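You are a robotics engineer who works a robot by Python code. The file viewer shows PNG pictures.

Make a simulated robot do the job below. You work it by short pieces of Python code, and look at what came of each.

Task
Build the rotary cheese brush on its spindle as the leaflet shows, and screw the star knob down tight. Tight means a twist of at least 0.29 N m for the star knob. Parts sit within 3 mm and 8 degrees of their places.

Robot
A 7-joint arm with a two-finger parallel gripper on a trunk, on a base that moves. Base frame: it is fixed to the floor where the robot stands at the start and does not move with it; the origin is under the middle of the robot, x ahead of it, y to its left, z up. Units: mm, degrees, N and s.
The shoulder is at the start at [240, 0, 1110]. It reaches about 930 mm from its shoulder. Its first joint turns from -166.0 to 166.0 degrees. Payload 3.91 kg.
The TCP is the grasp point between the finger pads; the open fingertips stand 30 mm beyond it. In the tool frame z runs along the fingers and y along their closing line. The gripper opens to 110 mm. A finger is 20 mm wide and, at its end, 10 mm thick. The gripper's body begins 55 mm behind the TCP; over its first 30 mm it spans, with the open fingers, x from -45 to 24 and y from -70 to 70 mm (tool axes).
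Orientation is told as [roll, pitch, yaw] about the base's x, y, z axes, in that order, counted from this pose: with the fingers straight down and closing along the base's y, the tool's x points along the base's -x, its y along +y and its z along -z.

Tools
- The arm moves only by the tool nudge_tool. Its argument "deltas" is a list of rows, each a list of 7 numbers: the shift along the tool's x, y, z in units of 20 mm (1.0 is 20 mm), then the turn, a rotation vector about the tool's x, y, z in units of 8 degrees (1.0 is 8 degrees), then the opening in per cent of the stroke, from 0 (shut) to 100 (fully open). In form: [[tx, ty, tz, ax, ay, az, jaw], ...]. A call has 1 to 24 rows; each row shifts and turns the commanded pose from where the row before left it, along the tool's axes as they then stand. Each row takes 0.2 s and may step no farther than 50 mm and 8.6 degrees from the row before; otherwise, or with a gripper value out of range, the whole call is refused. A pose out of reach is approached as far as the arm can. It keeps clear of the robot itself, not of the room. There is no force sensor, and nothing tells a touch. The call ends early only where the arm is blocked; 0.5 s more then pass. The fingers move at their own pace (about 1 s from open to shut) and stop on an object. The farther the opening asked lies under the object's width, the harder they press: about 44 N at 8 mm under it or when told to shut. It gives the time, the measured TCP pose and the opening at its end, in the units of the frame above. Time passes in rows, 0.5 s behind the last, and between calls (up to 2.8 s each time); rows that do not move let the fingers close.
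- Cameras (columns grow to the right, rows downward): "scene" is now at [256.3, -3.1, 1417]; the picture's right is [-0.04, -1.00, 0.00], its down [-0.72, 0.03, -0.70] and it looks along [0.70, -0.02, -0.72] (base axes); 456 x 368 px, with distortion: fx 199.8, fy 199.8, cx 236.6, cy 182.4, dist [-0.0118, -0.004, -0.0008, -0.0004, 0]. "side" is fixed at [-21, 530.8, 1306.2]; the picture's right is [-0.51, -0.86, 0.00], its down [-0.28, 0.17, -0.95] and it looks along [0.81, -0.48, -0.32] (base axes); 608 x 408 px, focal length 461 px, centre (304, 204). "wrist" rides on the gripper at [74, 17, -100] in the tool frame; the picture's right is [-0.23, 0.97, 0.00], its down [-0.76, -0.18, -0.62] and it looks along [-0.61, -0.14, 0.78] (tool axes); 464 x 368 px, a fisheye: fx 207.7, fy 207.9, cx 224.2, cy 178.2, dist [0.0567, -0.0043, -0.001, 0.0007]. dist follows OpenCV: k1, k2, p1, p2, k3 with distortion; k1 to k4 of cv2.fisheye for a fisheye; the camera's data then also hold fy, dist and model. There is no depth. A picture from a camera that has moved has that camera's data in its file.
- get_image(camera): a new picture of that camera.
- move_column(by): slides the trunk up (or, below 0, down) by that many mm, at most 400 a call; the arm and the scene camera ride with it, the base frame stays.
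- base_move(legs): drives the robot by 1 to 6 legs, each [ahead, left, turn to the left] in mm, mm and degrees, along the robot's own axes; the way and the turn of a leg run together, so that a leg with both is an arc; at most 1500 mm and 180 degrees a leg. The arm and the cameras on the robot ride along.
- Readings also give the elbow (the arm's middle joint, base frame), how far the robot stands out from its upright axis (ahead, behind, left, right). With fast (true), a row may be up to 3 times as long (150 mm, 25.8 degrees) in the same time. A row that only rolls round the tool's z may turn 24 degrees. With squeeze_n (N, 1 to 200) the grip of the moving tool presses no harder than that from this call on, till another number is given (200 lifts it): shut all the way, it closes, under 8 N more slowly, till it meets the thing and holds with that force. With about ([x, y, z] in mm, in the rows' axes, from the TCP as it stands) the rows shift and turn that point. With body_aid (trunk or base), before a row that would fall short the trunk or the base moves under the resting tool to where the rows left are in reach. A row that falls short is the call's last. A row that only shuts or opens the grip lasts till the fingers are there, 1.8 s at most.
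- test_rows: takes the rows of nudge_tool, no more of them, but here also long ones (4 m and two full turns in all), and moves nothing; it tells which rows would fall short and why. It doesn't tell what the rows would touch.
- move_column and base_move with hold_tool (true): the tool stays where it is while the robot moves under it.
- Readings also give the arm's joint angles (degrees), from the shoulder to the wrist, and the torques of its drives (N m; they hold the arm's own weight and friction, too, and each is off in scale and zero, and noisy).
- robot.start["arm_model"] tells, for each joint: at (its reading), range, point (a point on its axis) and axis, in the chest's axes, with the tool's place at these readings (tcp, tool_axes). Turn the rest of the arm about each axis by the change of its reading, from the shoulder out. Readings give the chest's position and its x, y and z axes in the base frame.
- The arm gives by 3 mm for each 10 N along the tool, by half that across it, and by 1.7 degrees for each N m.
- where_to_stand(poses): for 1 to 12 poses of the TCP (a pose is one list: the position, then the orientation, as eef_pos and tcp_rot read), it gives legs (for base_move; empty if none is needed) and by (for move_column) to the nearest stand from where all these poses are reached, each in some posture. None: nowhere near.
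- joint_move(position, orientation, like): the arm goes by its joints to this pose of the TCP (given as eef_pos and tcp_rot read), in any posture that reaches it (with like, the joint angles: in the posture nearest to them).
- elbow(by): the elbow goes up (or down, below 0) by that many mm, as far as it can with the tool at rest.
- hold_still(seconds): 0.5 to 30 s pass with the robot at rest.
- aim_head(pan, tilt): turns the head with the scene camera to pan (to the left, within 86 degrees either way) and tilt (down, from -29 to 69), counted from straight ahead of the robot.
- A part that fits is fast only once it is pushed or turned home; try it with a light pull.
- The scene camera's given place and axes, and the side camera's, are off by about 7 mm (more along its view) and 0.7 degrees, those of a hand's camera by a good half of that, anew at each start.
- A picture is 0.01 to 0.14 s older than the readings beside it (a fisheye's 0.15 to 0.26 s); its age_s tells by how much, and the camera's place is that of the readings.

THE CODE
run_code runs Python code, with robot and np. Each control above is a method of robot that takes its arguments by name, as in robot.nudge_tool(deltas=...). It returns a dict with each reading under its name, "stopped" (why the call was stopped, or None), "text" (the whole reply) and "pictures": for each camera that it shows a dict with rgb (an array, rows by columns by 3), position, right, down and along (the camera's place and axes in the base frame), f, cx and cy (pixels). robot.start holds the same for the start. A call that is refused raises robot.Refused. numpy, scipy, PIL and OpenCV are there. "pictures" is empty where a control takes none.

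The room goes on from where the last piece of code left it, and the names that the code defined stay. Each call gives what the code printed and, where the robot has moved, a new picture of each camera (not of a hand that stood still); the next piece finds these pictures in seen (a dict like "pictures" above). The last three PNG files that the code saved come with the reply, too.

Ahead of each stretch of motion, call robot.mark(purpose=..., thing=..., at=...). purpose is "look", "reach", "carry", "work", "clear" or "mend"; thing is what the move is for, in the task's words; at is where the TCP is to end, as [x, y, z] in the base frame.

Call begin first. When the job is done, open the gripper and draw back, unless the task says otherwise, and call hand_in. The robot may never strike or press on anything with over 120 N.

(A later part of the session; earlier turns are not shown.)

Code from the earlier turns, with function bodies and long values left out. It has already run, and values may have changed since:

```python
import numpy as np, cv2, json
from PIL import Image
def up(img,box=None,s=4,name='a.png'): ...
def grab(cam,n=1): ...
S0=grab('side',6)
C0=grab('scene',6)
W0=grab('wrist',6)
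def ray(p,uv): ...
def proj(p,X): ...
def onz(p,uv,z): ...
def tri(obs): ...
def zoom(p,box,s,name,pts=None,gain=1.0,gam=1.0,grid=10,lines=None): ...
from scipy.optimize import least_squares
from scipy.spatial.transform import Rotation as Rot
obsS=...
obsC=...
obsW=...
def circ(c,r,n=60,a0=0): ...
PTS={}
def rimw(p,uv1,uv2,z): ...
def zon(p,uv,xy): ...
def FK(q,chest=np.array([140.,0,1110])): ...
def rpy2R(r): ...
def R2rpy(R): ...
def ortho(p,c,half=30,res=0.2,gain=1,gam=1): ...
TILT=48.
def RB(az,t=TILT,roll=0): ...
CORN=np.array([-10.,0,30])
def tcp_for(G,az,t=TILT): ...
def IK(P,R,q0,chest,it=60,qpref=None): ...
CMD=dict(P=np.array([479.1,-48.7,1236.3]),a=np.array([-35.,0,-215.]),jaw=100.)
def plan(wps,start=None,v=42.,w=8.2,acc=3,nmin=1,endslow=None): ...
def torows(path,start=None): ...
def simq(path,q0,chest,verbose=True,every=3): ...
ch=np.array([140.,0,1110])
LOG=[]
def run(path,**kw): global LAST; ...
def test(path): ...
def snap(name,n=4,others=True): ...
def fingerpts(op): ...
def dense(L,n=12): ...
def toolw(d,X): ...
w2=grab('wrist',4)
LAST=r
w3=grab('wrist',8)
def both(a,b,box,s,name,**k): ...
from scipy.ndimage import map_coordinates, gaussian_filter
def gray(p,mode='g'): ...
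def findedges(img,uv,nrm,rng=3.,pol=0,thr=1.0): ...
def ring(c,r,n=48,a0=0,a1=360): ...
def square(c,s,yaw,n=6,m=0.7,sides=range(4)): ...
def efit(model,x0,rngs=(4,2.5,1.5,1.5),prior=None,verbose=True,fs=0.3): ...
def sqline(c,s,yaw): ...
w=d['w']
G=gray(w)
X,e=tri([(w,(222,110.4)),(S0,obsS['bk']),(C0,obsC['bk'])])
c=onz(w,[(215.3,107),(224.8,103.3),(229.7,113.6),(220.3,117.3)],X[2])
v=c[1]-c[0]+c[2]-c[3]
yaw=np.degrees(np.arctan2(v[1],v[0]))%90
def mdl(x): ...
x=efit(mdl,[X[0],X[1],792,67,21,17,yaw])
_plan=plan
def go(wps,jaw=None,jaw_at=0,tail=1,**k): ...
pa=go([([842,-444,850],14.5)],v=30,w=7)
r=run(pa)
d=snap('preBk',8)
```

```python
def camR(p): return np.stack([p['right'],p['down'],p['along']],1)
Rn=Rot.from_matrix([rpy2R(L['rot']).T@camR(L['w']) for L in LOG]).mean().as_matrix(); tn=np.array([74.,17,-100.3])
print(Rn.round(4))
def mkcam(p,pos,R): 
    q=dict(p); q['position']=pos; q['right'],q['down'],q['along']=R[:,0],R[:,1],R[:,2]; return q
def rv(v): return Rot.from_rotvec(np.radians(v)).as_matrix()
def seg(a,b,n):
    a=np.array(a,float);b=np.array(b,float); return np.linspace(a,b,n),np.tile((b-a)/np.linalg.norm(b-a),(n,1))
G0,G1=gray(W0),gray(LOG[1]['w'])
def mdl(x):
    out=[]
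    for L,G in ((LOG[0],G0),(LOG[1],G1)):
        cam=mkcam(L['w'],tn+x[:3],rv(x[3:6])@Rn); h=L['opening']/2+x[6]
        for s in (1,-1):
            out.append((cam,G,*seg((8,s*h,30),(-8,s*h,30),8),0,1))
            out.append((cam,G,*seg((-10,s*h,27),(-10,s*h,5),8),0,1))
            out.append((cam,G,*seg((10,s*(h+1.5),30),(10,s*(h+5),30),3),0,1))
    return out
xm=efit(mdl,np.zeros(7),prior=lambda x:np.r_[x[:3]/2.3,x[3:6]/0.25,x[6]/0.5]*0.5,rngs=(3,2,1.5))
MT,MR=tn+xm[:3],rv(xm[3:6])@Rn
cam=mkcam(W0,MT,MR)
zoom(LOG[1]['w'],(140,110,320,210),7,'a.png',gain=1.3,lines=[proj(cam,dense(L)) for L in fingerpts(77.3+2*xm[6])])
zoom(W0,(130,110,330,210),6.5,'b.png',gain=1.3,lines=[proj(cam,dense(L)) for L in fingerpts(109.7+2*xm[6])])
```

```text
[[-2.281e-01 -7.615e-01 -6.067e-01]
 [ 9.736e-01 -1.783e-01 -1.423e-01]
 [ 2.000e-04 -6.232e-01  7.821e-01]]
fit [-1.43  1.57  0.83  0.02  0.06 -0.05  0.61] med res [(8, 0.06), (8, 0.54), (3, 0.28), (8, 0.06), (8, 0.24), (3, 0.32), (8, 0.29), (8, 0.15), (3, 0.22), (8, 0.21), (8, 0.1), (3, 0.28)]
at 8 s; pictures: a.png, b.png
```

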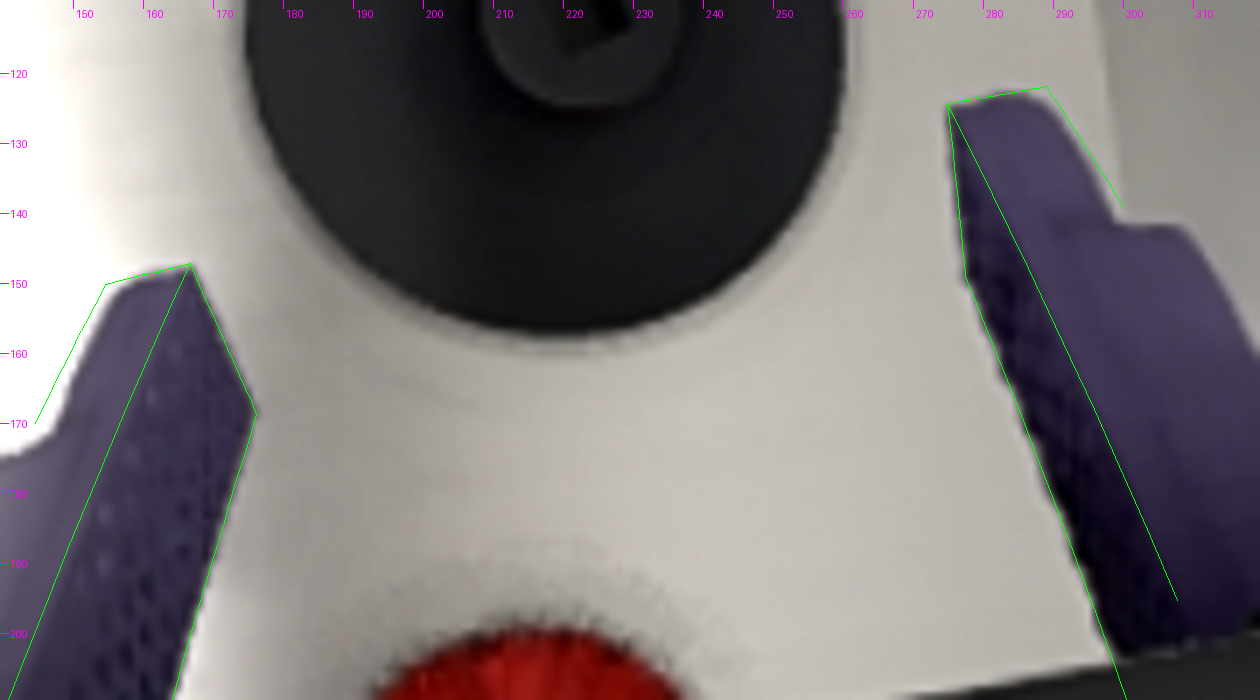

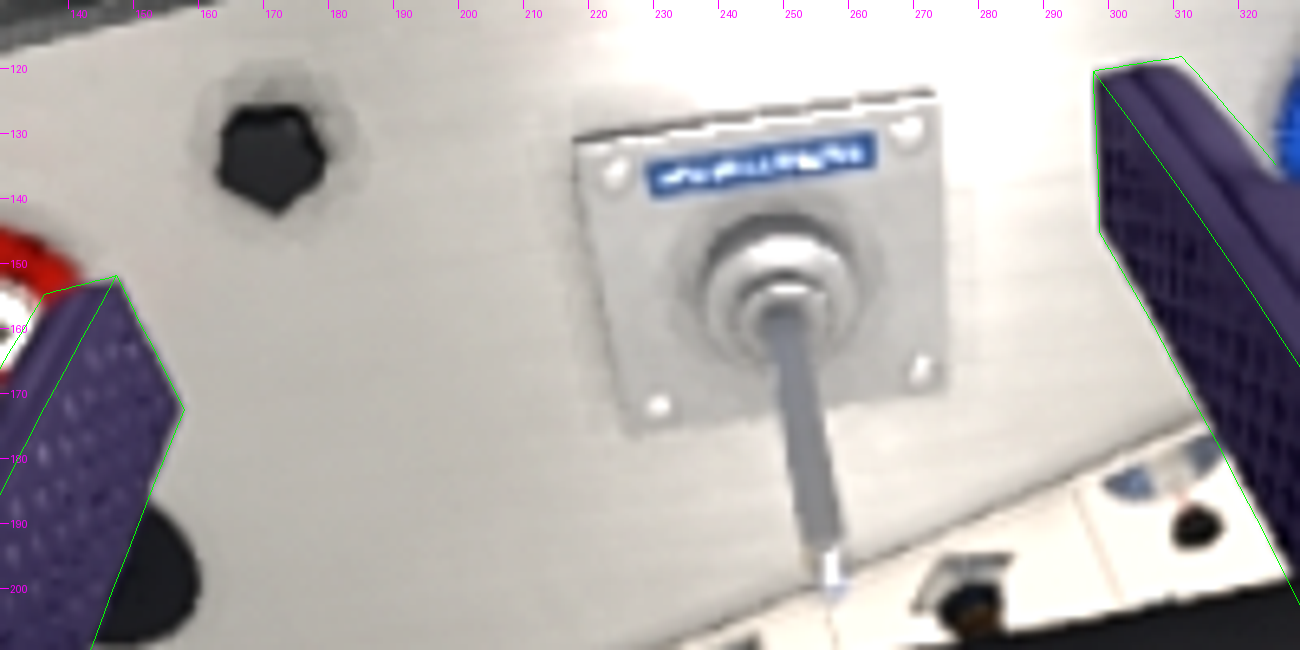

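```python
def toolpose(L,wts=(1,1,0.6)):
    Rc=camR(L['w'])@Rn.T; Re=rpy2R(L['rot'])
    R=Rot.from_matrix([Rc,Re,L['cmdR']]).mean(wts).as_matrix()
    P=np.average([L['w']['position']-R@tn,L['eef'],L['cmdP']],axis=0,weights=wts)
    return P,R
def wc(L,dp=(0,0,0),dr=(0,0,0),wts=(1,1,0.6)):
    P,R=L.setdefault('tp',toolpose(L,wts)); R=rv(dr)@R
    return mkcam(L['w'],P+dp+R@MT,R@MR)
for L in LOG:
    R=L['cmdR']; Rc=camR(L['w'])@Rn.T; Re=rpy2R(L['rot'])
    print('cam-cmd',(L['w']['position']-Rc@tn-L['cmdP']).round(1),np.degrees(Rot.from_matrix(Rc@R.T).as_rotvec()).round(2),'eef-cmd',(L['eef']-L['cmdP']).round(1),np.degrees(Rot.from_matrix(Re@R.T).as_rotvec()).round(2))
G2=gray(LOG[2]['w'])
def mdl(x):
    c1=wc(LOG[1],x[9:12]); c2=wc(LOG[2],-x[9:12])
    top=[x[0],x[1],x[2]]; rim=[x[0],x[1],x[3]]; bot=[x[0],x[1],x[8]]
    return [(c1,G1,*ring(rim,x[4]),1,1),(c1,G1,*ring(top,x[5]),-1,1),(c1,G1,*square(top,x[6],x[7]),1,1),
            (c2,G2,*ring(rim,x[4],24,-20,80),1,1),(c2,G2,*ring(top,x[5]),-1,1),(c2,G2,*square(top,x[6],x[7],sides=(0,1)),1,1),(c2,G2,*square(bot,x[6],x[7],sides=(0,1),m=.5),-1,.5)]
x=efit(mdl,[842,-444,804,788.5,71,22.5,17.5,14.5,786,0,0,0],prior=lambda x:x[9:12]/0.35*0.5)
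c2=wc(LOG[2],-x[9:12])
zoom(LOG[2]['w'],(160,100,300,220),8,'a.png',gain=3,lines=[proj(c2,circ([x[0],x[1],x[3]],x[4])),proj(c2,circ(x[:3],x[5])),proj(c2,sqline(x[:3],x[6],x[7])),proj(c2,sqline([x[0],x[1],x[8]],x[6],x[7]))])
print('corner now',LOG[2]['tp'][0]+LOG[2]['tp'][1]@CORN-x[9:12])
zoom(LOG[2]['s'],(405,165,505,255),11,'b.png',gain=2.0)
xb=x
```

```text
cam-cmd [0.4 0.7 0.7] [-0.08  0.02  0.02] eef-cmd [-0.2 -0.2  0.3] [0.1 0.  0. ]
cam-cmd [-1.2  0.6 -1.3] [-0.14  0.16  0.05] eef-cmd [-0.5  1.1 -0.1] [-0.12  0.1   0.15]
cam-cmd [0.2 0.9 0.2] [-0.26 -0.24  0.1 ] eef-cmd [-0.1  1.6 -1.9] [-0.17 -0.15  0.18]
fit [ 8.4033e+02 -4.4226e+02  8.1328e+02  7.9854e+02  6.9690e+01  2.1610e+01
  1.7020e+01  1.5700e+01  7.9924e+02 -2.2000e-01  3.0000e-02 -6.0000e-02] med res [(48, 0.11), (48, 0.26), (24, 0.16), (24, 0.12), (46, 0.3), (12, 0.05), (6, 0.05)]
corner now [ 842.23124877 -443.03141712  849.42774466]
at 8 s; pictures: a.png, b.png
```

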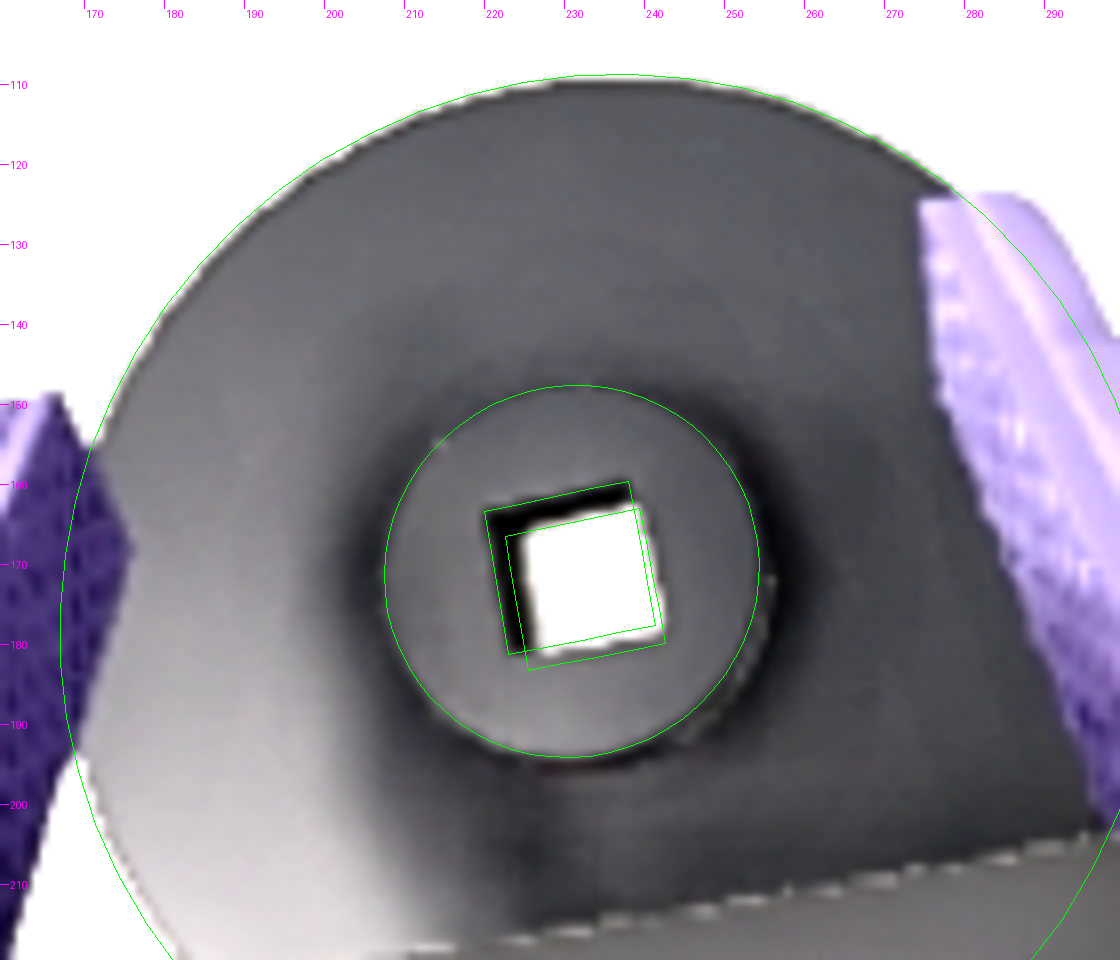

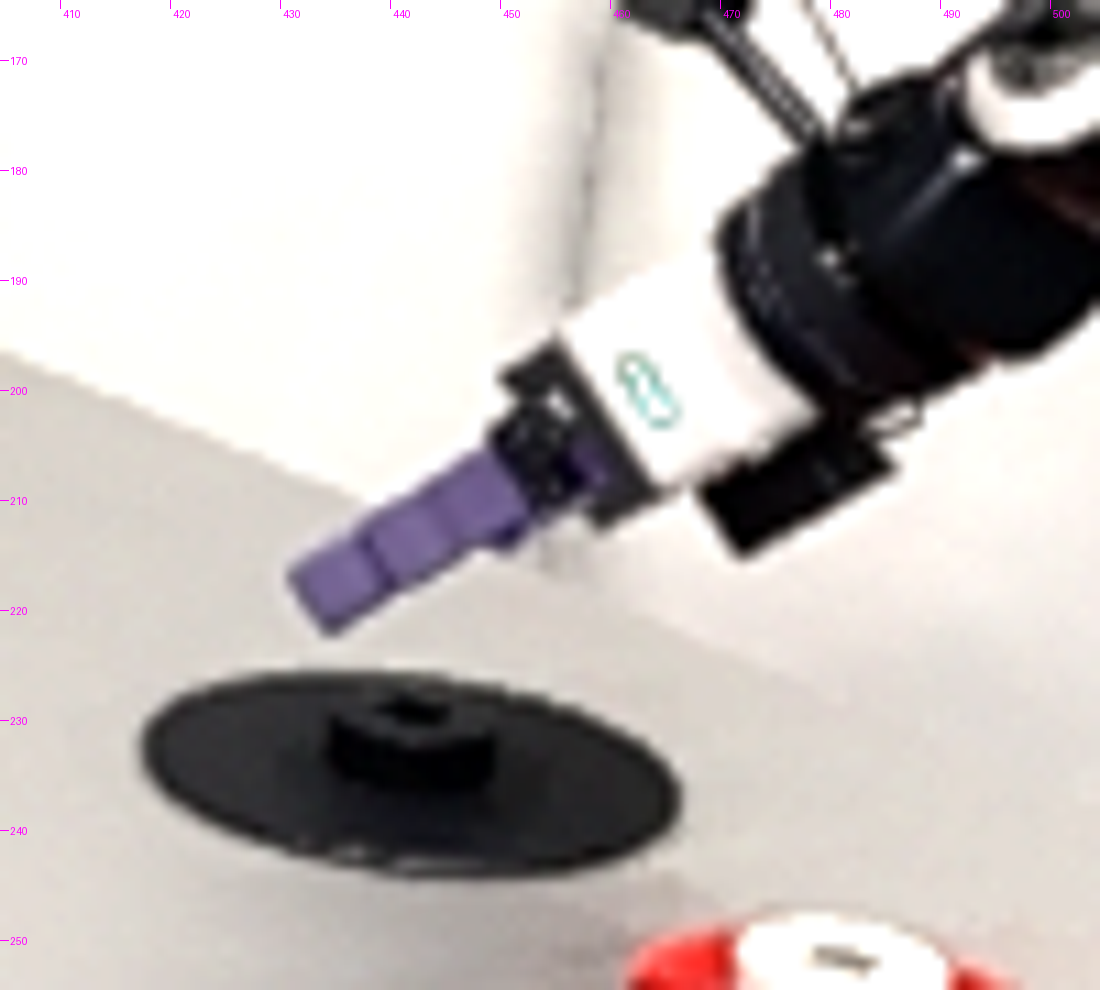

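```python
def tile(ims,name,cols=None):
    cols=cols or len(ims); w_=max(i.width for i in ims); h_=max(i.height for i in ims); rws=-(-len(ims)//cols)
    im=Image.new('RGB',(w_*cols,h_*rws))
    for k,i in enumerate(ims): im.paste(i,((k%cols)*w_,(k//cols)*h_))
    im.save(name)
tile([zoom(LOG[1]['w'],(0,170,60,290),8,None),zoom(LOG[2]['w'],(0,160,60,280),8,None)],'a.png')
tile([zoom(LOG[1]['w'],(0,10,100,110),7,None),zoom(LOG[2]['w'],(0,10,100,110),7,None)],'b.png')
tile([zoom(LOG[1]['s'],(420,150,480,210),11,None,gain=1.5),zoom(LOG[2]['c'],(310,150,370,210),11,None,gain=1.5)],'c.png')
```

```text
at 8 s; pictures: a.png, b.png, c.png
```

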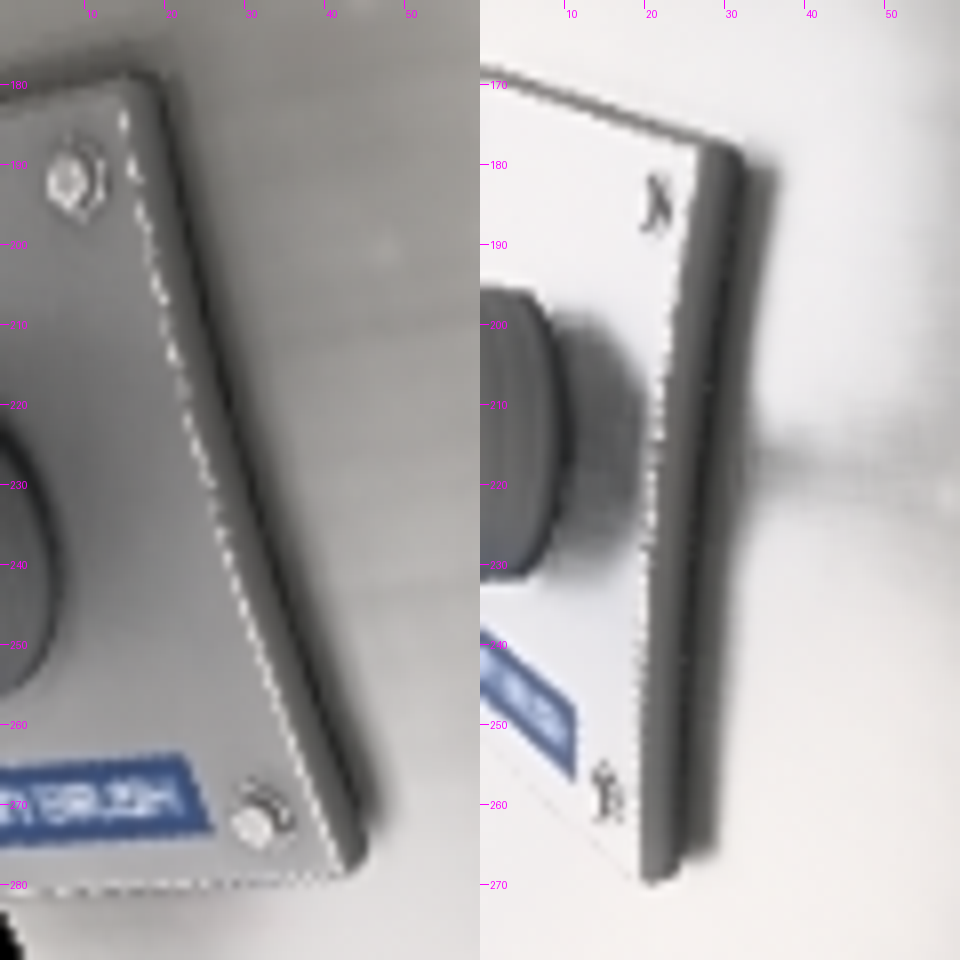

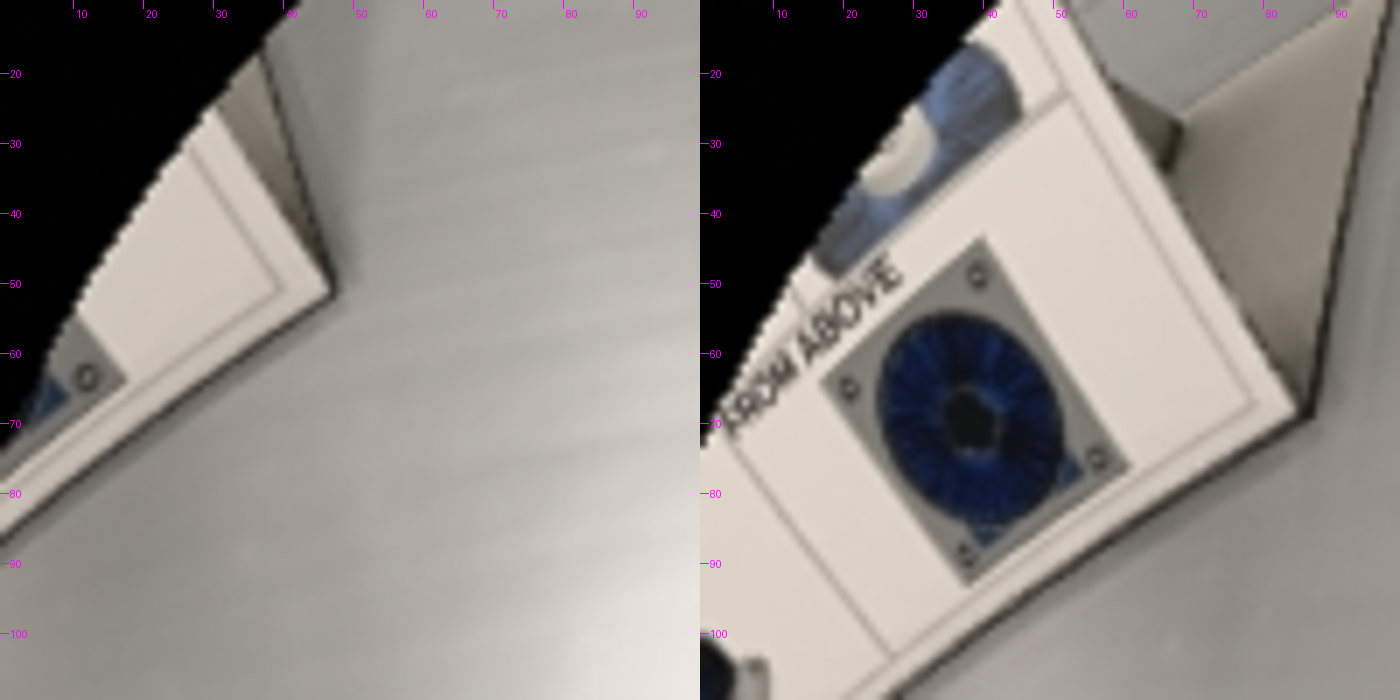

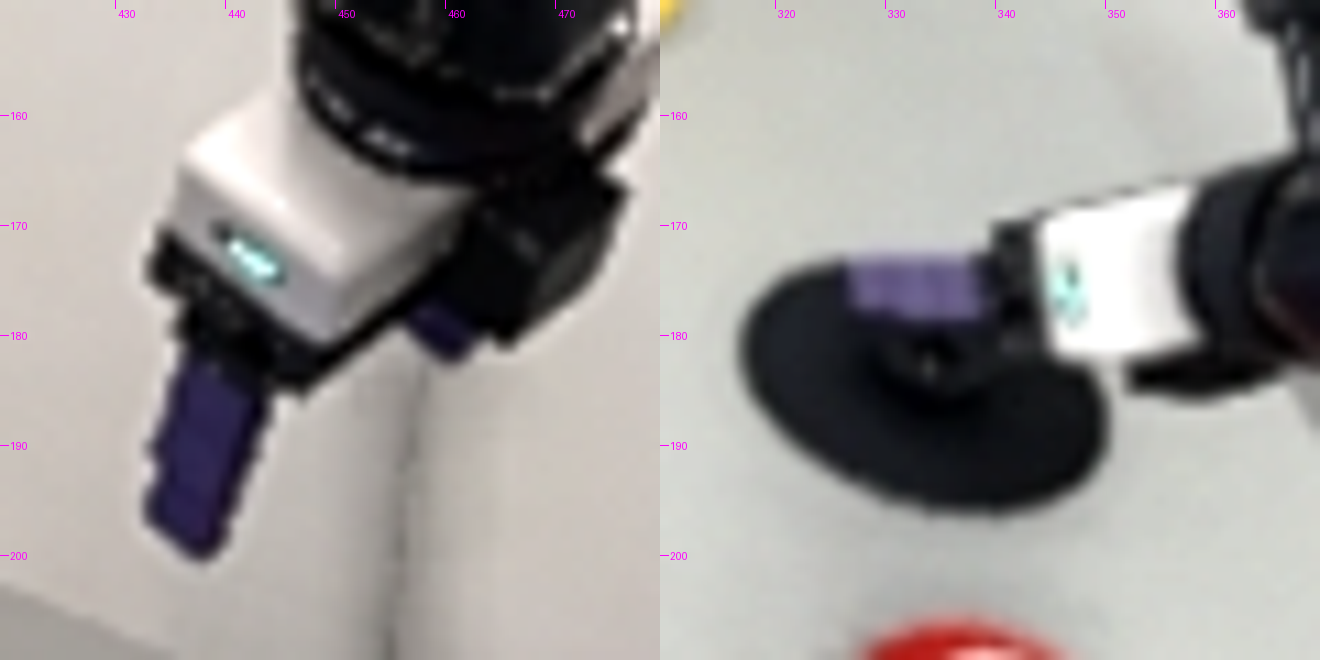

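```python
WOBS={0:dict(obsW),1:dict(sFR=(8.0,192.2),sNR=(31.3,272.2),lBR=(46.5,51),bk=(222.2,110.6)),2:dict(sFR=(21.2,185),sNR=(15,259),lBR=(85.2,68),bk=(230.6,170.5))}
# (camera, log index, tool point, pixel, sigma)
TOBS=[('s',0,(-10,-55.4,30),(479.1,113.0),.5),('s',0,(10,-55.4,30),(488.5,114.7),.7),('s',0,(10,55.4,30),(438.4,119.7),.7),
      ('s',2,(-10,-45,30),(434.8,222.3),.6),('s',2,(10,-45,30),(430.7,217.0),.6),
      ('c',0,(-10,-55.4,30),(295.4,170),.7),('c',0,(10,55.4,30),(225.5,180.5),.7),('c',2,(0,-44,30),(326.5,175.5),1.)]
def BA(verbose=True):
    names=sorted(set(obsS)|set(obsC)); idx=sorted(WOBS)
    def unpack(x):
        S=mkcam(S0,S0['position']+x[0:3],rv(x[3:6])@camR(S0)); C=mkcam(C0,C0['position']+x[6:9],rv(x[9:12])@camR(C0))
        mt,mr=tn+x[12:15],rv(x[15:18])@Rn; TP={}
        for n,i in enumerate(idx):
            P,R=LOG[i].setdefault('tp',toolpose(LOG[i])); o=x[18+6*n:24+6*n]; TP[i]=(P+o[:3],rv(o[3:])@R)
        X=dict(zip(names,x[18+6*len(idx):].reshape(-1,3)))
        return S,C,mt,mr,TP,X
    def res(x):
        S,C,mt,mr,TP,X=unpack(x); o=[x[0:3]/5,x[3:6]/.45,x[6:9]/5,x[9:12]/.45,x[12:15]/2.3,x[15:18]/.25]
        for n,i in enumerate(idx): q=x[18+6*n:24+6*n]; o+= [q[:3]/.5,q[3:]/.07]
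        for k,uv in obsS.items(): o.append((proj(S,X[k])[0]-uv)/.45)
        for k,uv in obsC.items(): o.append((proj(C,X[k])[0]-uv)/.35)
        for i in idx:
            P,R=TP[i]; c=mkcam(W0,P+R@mt,R@mr)
            for k,uv in WOBS[i].items(): o.append((proj(c,X[k])[0]-uv)/.45)
        for cam,i,p,uv,s in TOBS:
            P,R=TP[i]; o.append((proj(S if cam=='s' else C,P+R@np.array(p,float))[0]-uv)/s)
        F=np.array([(10,39,30),(-10,39,30),(10,-39,30),(-10,-39,30),(-10,55,5),(-10,-55,5)],float)
        o.append((proj(mkcam(W0,mt,mr),F)-proj(mkcam(W0,MT0,MR0),F)).ravel()/.4)
        return np.concatenate(o)
    x0=np.r_[np.zeros(18+6*len(idx)),np.concatenate([PTS[k] for k in names])]
    s=least_squares(res,x0,loss='soft_l1'); x=s.x
    cov=np.linalg.inv(s.jac.T@s.jac); sd=np.sqrt(np.diag(cov))
    S,C,mt,mr,TP,X=unpack(x)
    if verbose:
        print('side',x[:6].round(2),'scene',x[6:12].round(2),'mount',x[12:18].round(2),'rms',np.sqrt((s.fun**2).mean()).round(2))
        for n,k in enumerate(names): print(k,X[k].round(1),sd[18+6*len(idx)+3*n:][:3].round(1))
    return S,C,mt,mr,TP,X
MT0,MR0=MT.copy(),MR.copy()
np.set_printoptions(suppress=True,linewidth=160)
SC,CC,mt,mr,TP,XL=BA()
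```

```text
side [ 0.49 -0.63 -2.38 -0.34 -0.37  0.13] scene [ 0.1   1.15  2.63 -0.27 -0.12  0.19] mount [-0.83  1.42  1.09 -0.07 -0.21 -0.02] rms 0.48
bF [1016.   401.5  821.1] [4.4 2.2 3.1]
bN [714.4 274.7 821.9] [2.1 1.7 2.3]
bk [ 839.4 -442.1  815.5] [0.6 0.7 1.6]
knob [ 617.6 -228.4  827.6] [1.8 1.8 2.3]
lBL [866.2 209.6 800.4] [3.3 1.7 2.7]
lBR [ 995.5 -189.7  802.6] [1.3 1.2 1.4]
lTL [1012.3  255.5 1062.5] [4.  1.9 2. ]
red [ 668.5 -398.   822.4] [2.1 2.6 2.6]
sFL [803.3  30.3 811.1] [2.3 1.3 2.3]
sFR [795.7 -97.8 811. ] [0.9 1.1 1.3]
sNL [676.   37.4 809.8] [1.9 1.3 2.2]
sNR [667.6 -89.9 811.1] [0.9 1.1 1.2]
tip [ 735.9  -30.2 1017.6] [2.1 1.1 1.6]
wa [676.  419.1 813.7] [2.2 2.1 2.5]
yL [1195.1  351.6  821. ] [5.9 2.3 3.4]
yR [1112.6 -371.5  821.2] [6.3 4.3 3.8]
at 8 s; pictures: none, as the robot has not moved
```

```python
MT,MR=mt,mr
pa=go([([839.9,-443.1,806],15.4)],v=14,jaw=56,acc=2)
print(len(pa)); r=run(pa); d=snap('atBk',8)
G3=gray(d['w']); G2=gray(LOG[2]['w'])
def mdl(x):
    c1=wc(LOG[1],x[9:12]); c2=wc(LOG[2],x[12:15]); c3=wc(LOG[3],x[15:18])
    top=[x[0],x[1],x[2]]; rim=[x[0],x[1],x[3]]; bot=[x[0],x[1],x[8]]
    return [(c1,G1,*ring(rim,x[4]),1,1),(c1,G1,*ring(top,x[5]),-1,1),(c1,G1,*square(top,x[6],x[7]),1,1),
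            (c2,G2,*ring(rim,x[4],24,-20,80),1,1),(c2,G2,*ring(top,x[5]),-1,1),(c2,G2,*square(top,x[6],x[7],sides=(0,1)),1,1),
            (c3,G3,*ring(rim,x[4],24,-25,80),1,1),(c3,G3,*ring(top,x[5]),-1,1),(c3,G3,*square(top,x[6],x[7],sides=(0,1)),1,1)]
x=efit(mdl,np.r_[xb[:9],np.zeros(9)],prior=lambda x:np.r_[x[9:]/0.5*0.5,x[8]-799])
c3=wc(LOG[3],x[15:18])
zoom(d['w'],(140,70,320,220),7,'a.png',gain=3,lines=[proj(c3,circ([x[0],x[1],x[3]],x[4])),proj(c3,circ(x[:3],x[5])),proj(c3,sqline(x[:3],x[6],x[7]))])
print('corner now',d['tp'][0]+d['tp'][1]@CORN+x[15:18])
zoom(d['s'],(405,185,505,255),11,'b.png',gain=2.0)
```

```text
6
t 9.4 pos [823.7, -446.0, 834.1] err [-1.2  1.2  0.6] [-0.2  -0.26 -0.3 ] open 61.9 stopped None
   q [76.0, 69.6, -76.8, 56.2, -80.0, 52.7, -49.3] tq [-0.36, 20.32, 5.49, 5.25, 0.41, -0.4, 0.06] elbow [354.5, -320.2, 990.8] chest [140.0, -0.6, 1108.0]
snap 3 atBk cam in tool [  74.76   16.36 -100.06] [-0.6079 -0.1408  0.7814] std 5.4
fit [ 839.63 -442.41  813.84  799.02   69.55   21.5    17.13   16.04  799.     -0.04    0.     -0.04   -0.07    0.04    0.14    0.12   -2.23   -1.1 ] med res [(48, 0.12), (48, 0.28), (24, 0.17), (24, 0.1), (45, 0.24), (12, 0.08), (24, 0.08), (47, 0.19), (12, 0.16)]
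corner now [ 839.34818231 -444.20721417  805.53469351]
at 9 s; pictures: scene, wrist, side, a.png, b.png
```

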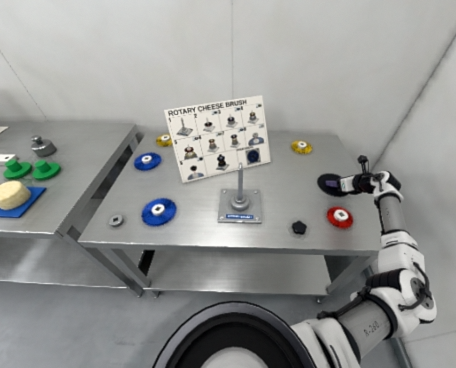

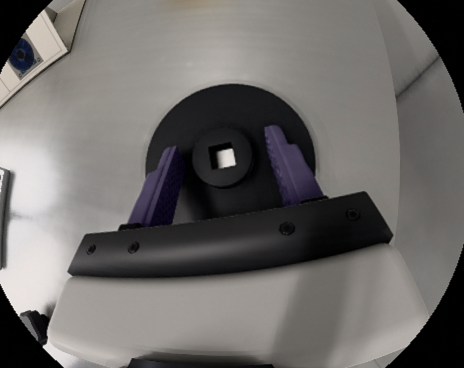

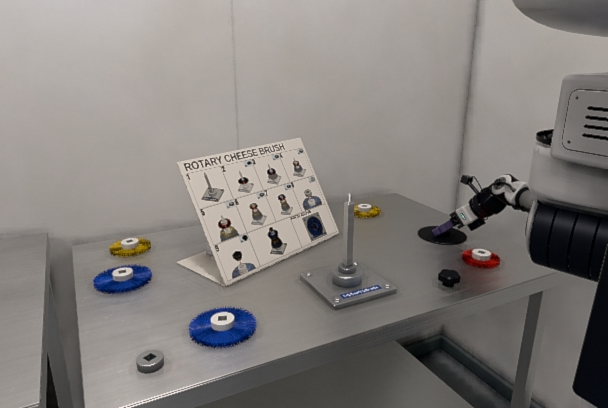

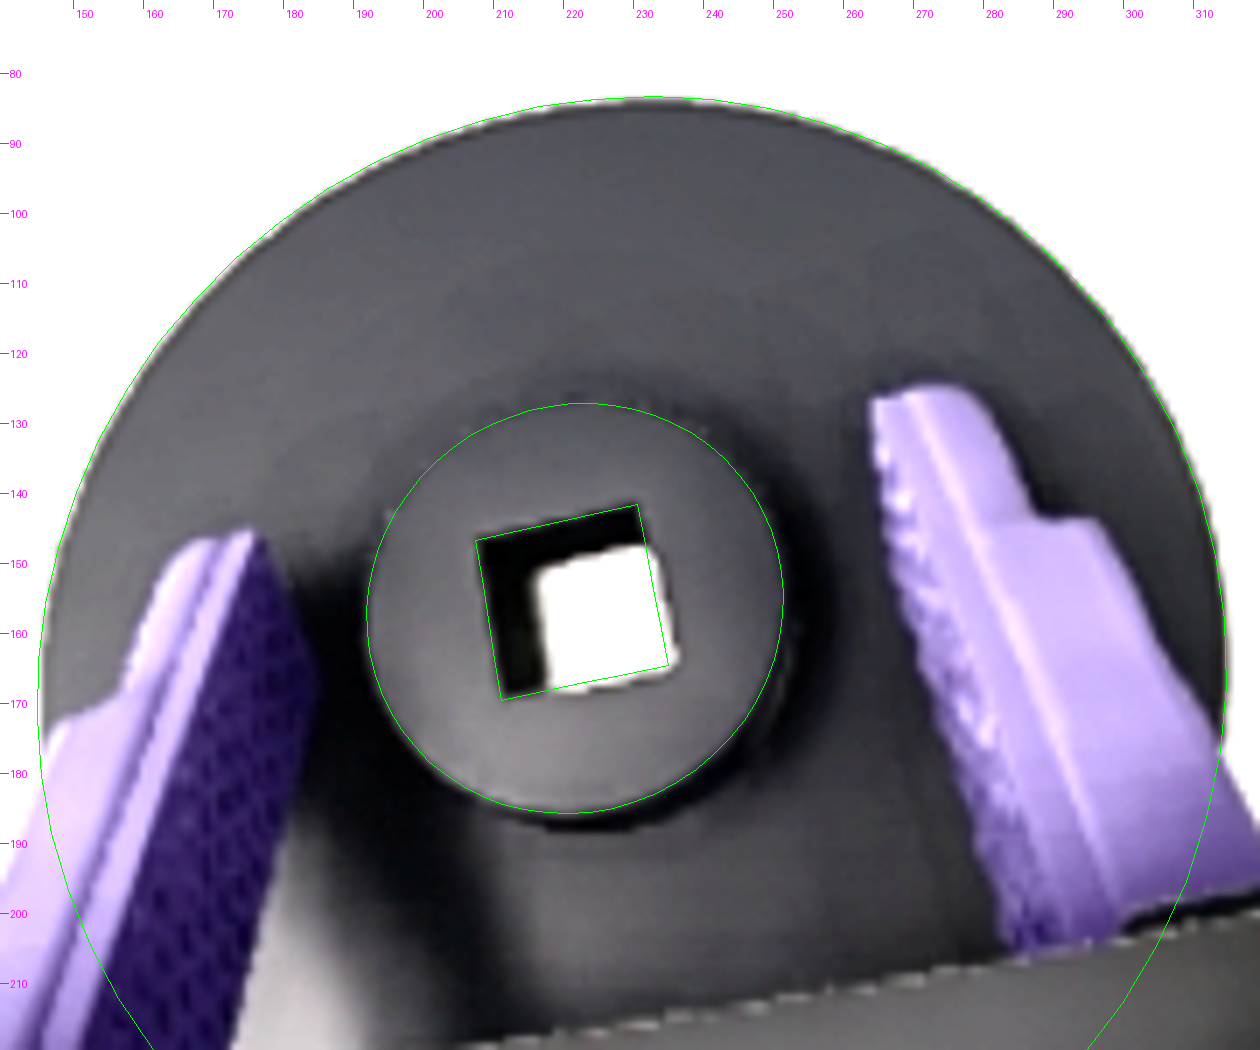

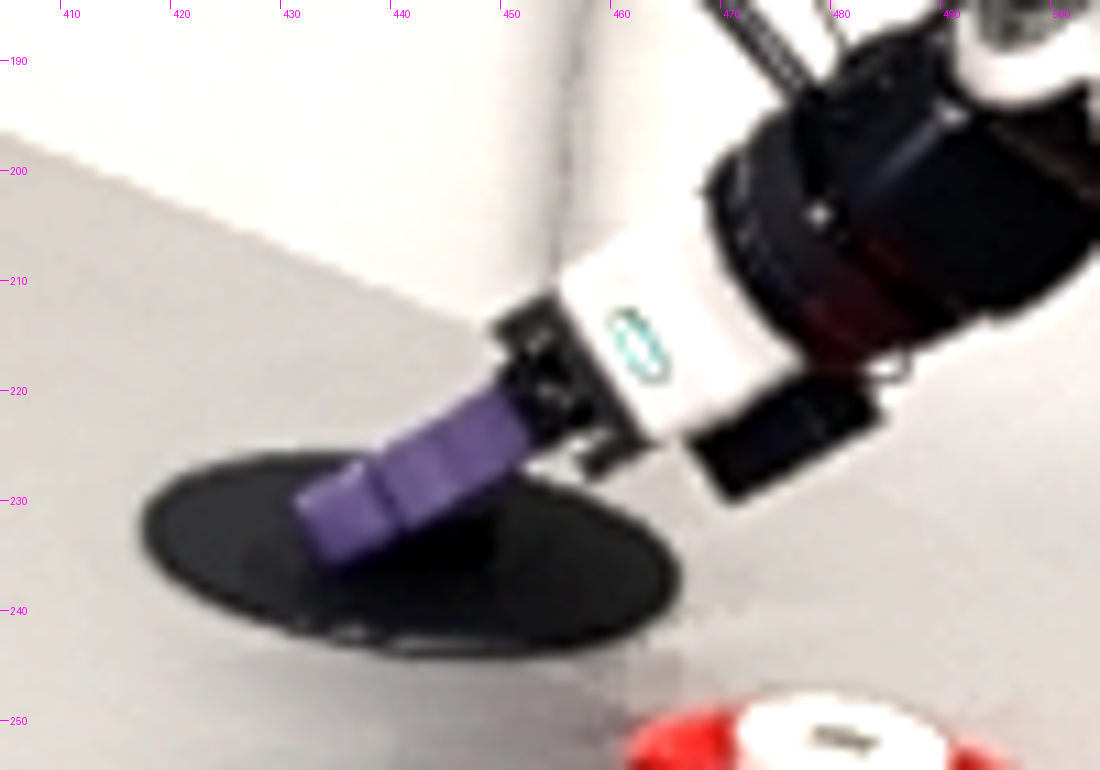

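```python
def Gc(): return CMD['P']+RB(*CMD['a'])@CORN
def here(jaw,n=1): return [(CMD['P'].copy(),CMD['a'].copy(),jaw)]*n
g=Gc()+[0,1.6,-1.7]; p=tcp_for(g,15.7); a=np.array([15.7,TILT,0])
r=run([(p,a,56),(p,a,0),(p,a,0)])
d=snap('gripBk',8)
zoom(d['w'],(140,70,320,220),7,'a.png',gain=3)
```

```text
t 10.7 pos [824.2, -445.0, 833.6] err [-0.7  0.7  1.8] [-0.1  -0.13  0.05] open 42.8 stopped None
   q [75.9, 69.4, -76.7, 56.0, -79.7, 53.0, -50.0] tq [-0.41, 19.88, 5.34, 4.91, 0.45, -0.32, 0.02] elbow [356.7, -320.7, 990.5] chest [140.0, -0.6, 1108.0]
snap 4 gripBk cam in tool [ 73.09  16.77 -98.91] [-0.606  -0.1399  0.7831] std 6.0
at 11 s; pictures: scene, wrist, side, a.png
```

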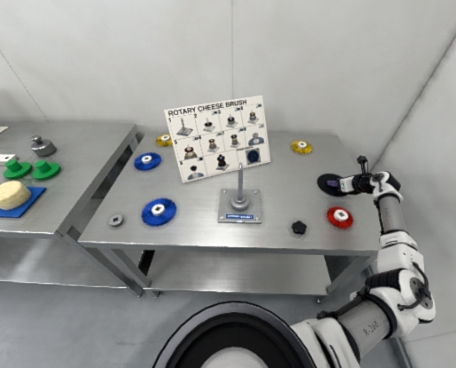

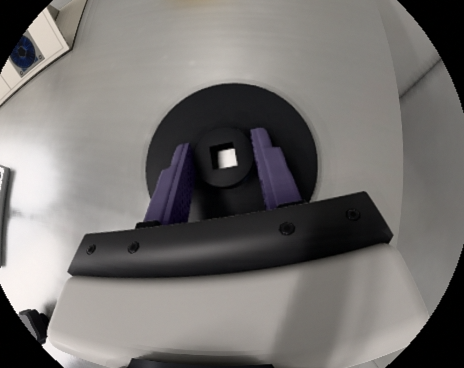

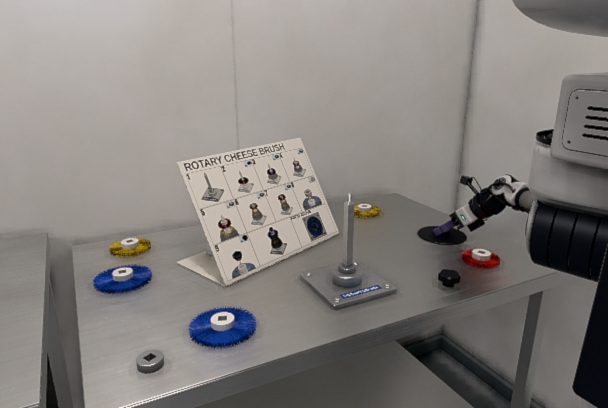

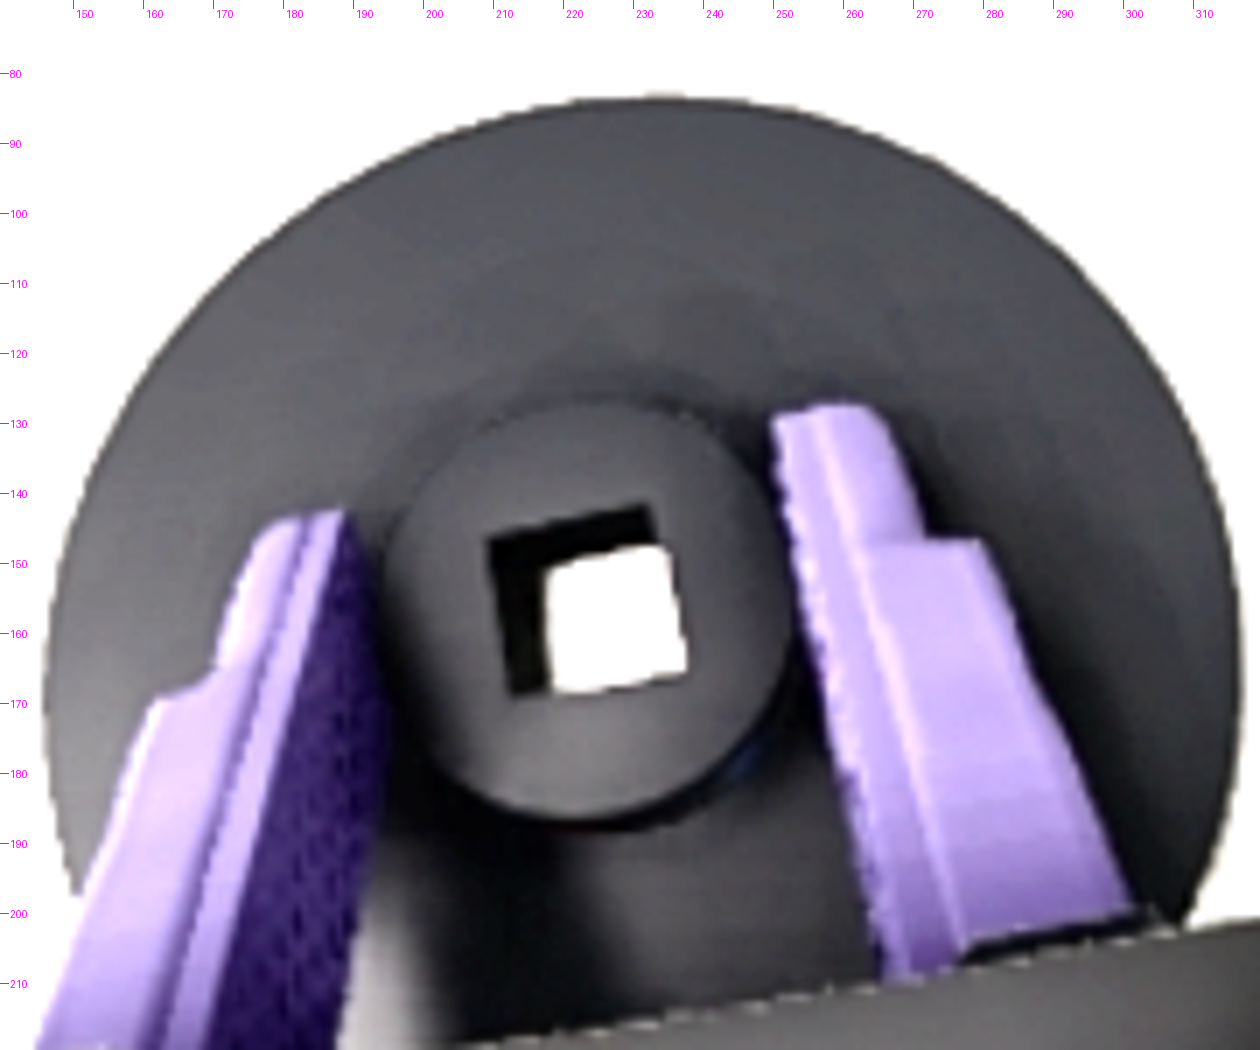

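```python
robot.mark(purpose='carry',thing='black disc',at=[720,-29,880])
g=Gc()
pa=go([(g+[0,0,30],15.7),([805,-340,955],8),([742,-140,1042],-4)],v=36,w=6)
print(len(pa),test(pa)); simq(pa,LAST['joint angles'],ch)
r=run(pa); d=snap('bySp',10)
zoom(d['w'],(0,40,330,290),4,'a.png',gain=1.2)
```

```text
15 every row is in reach
0 [ 825. -446.  844.] [16. 48.  0.] [ 76.  70. -77.  56. -80.  54. -49.] 0.1 elbow [ 356. -323.  996.]
3 [ 813. -411.  928.] [13. 48.  0.] [ 83.  76. -79.  74. -84.  53. -30.] 0.0 elbow [ 318. -345. 1033.]
6 [ 785. -329.  992.] [ 7. 48.  0.] [ 90.  84. -82.  98. -95.  51.   0.] 0.0 elbow [ 276. -358. 1076.]
9 [ 756. -238. 1041.] [ 2. 48.  0.] [  91.   91.  -80.  116. -106.   55.   29.] 0.0 elbow [ 267. -361. 1120.]
12 [ 730. -150. 1068.] [-3. 48.  0.] [  87.   96.  -77.  128. -113.   64.   52.] 0.0 elbow [ 290. -355. 1155.]
14 [ 726. -139. 1070.] [-4. 48.  0.] [  87.   96.  -76.  129. -114.   65.   55.] 0.0 elbow [ 296. -354. 1159.]
t 13.9 pos [727.7, -138.4, 1069.7] err [1.3 0.5 0.2] [-0.28 -0.18  0.1 ] open 42.8 stopped None
   q [86.1, 95.7, -74.9, 129.2, -113.5, 66.7, 53.8] tq [-0.35, 12.14, 6.65, -2.05, -0.58, -0.34, 0.0] elbow [298.7, -352.0, 1145.2] chest [140.3, -0.8, 1103.7]
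snap 5 bySp cam in tool [ 72.81  17.85 -99.68] [-0.608  -0.1433  0.7809] std 3.1
at 14 s; pictures: scene, wrist, side, a.png
```

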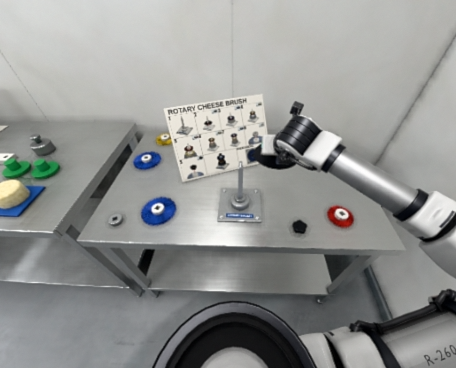

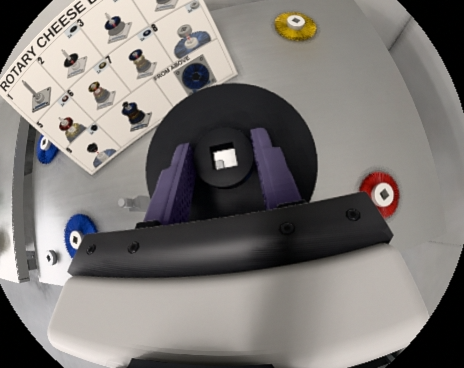

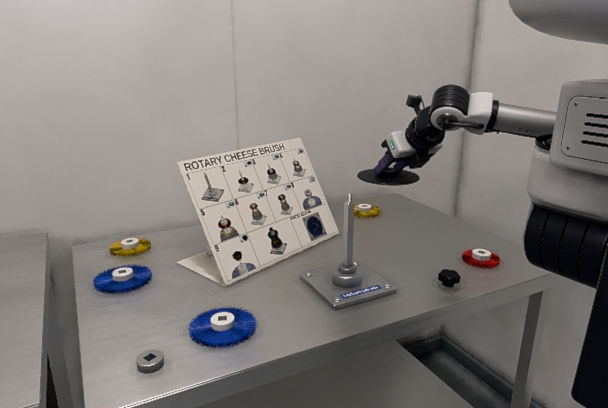

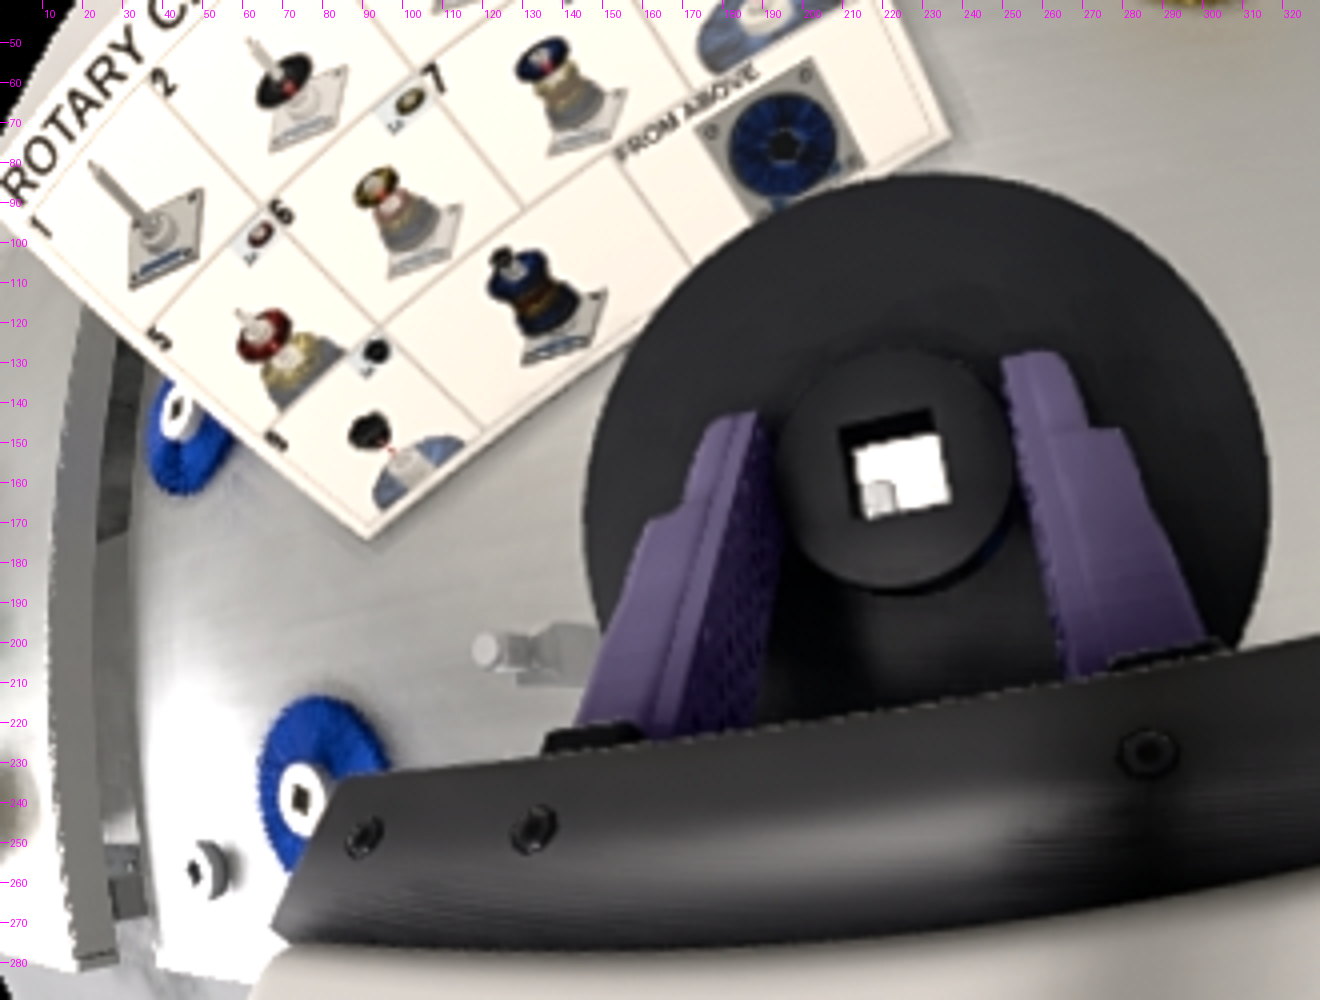

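```python
d=LOG[5]; w=d['w']
def stretch(p,box,s,lo=None,hi=None,**k):
    a=p['rgb'].astype(float); c=a[box[1]:box[3],box[0]:box[2]]
    lo=np.percentile(c,8) if lo is None else lo; hi=np.percentile(c,99.5) if hi is None else hi
    return zoom(np.clip((a-lo)/(hi-lo),0,1)*255,box,s,None,**k)
stretch(w,(108,182,158,222),22,lo=90,grid=5).save('a.png')
# rectified leaflet
c5=wc(d); TL,BL,BR=XL['lTL'],XL['lBL'],XL['lBR']
u,v=np.meshgrid(np.linspace(-.02,1.02,1400),np.linspace(-.02,1.02,1000))
X=TL+u[...,None]*(BR-BL)+v[...,None]*(BL-TL); uv=proj(c5,X.reshape(-1,3)).reshape(1000,1400,2).astype(np.float32)
Image.fromarray(cv2.remap(w['rgb'],uv[...,0],uv[...,1],cv2.INTER_CUBIC)).save('b.png')
tile([zoom(w,(275,5,325,50),10,None),zoom(w,(355,170,405,220),10,None),zoom(w,(55,205,105,260),9,None),zoom(w,(30,120,80,170),10,None),zoom(w,(200,135,250,185),10,None),zoom(w,(30,235,80,285),10,None)],'c.png',3)
```

```text
at 14 s; pictures: a.png, b.png, c.png
```

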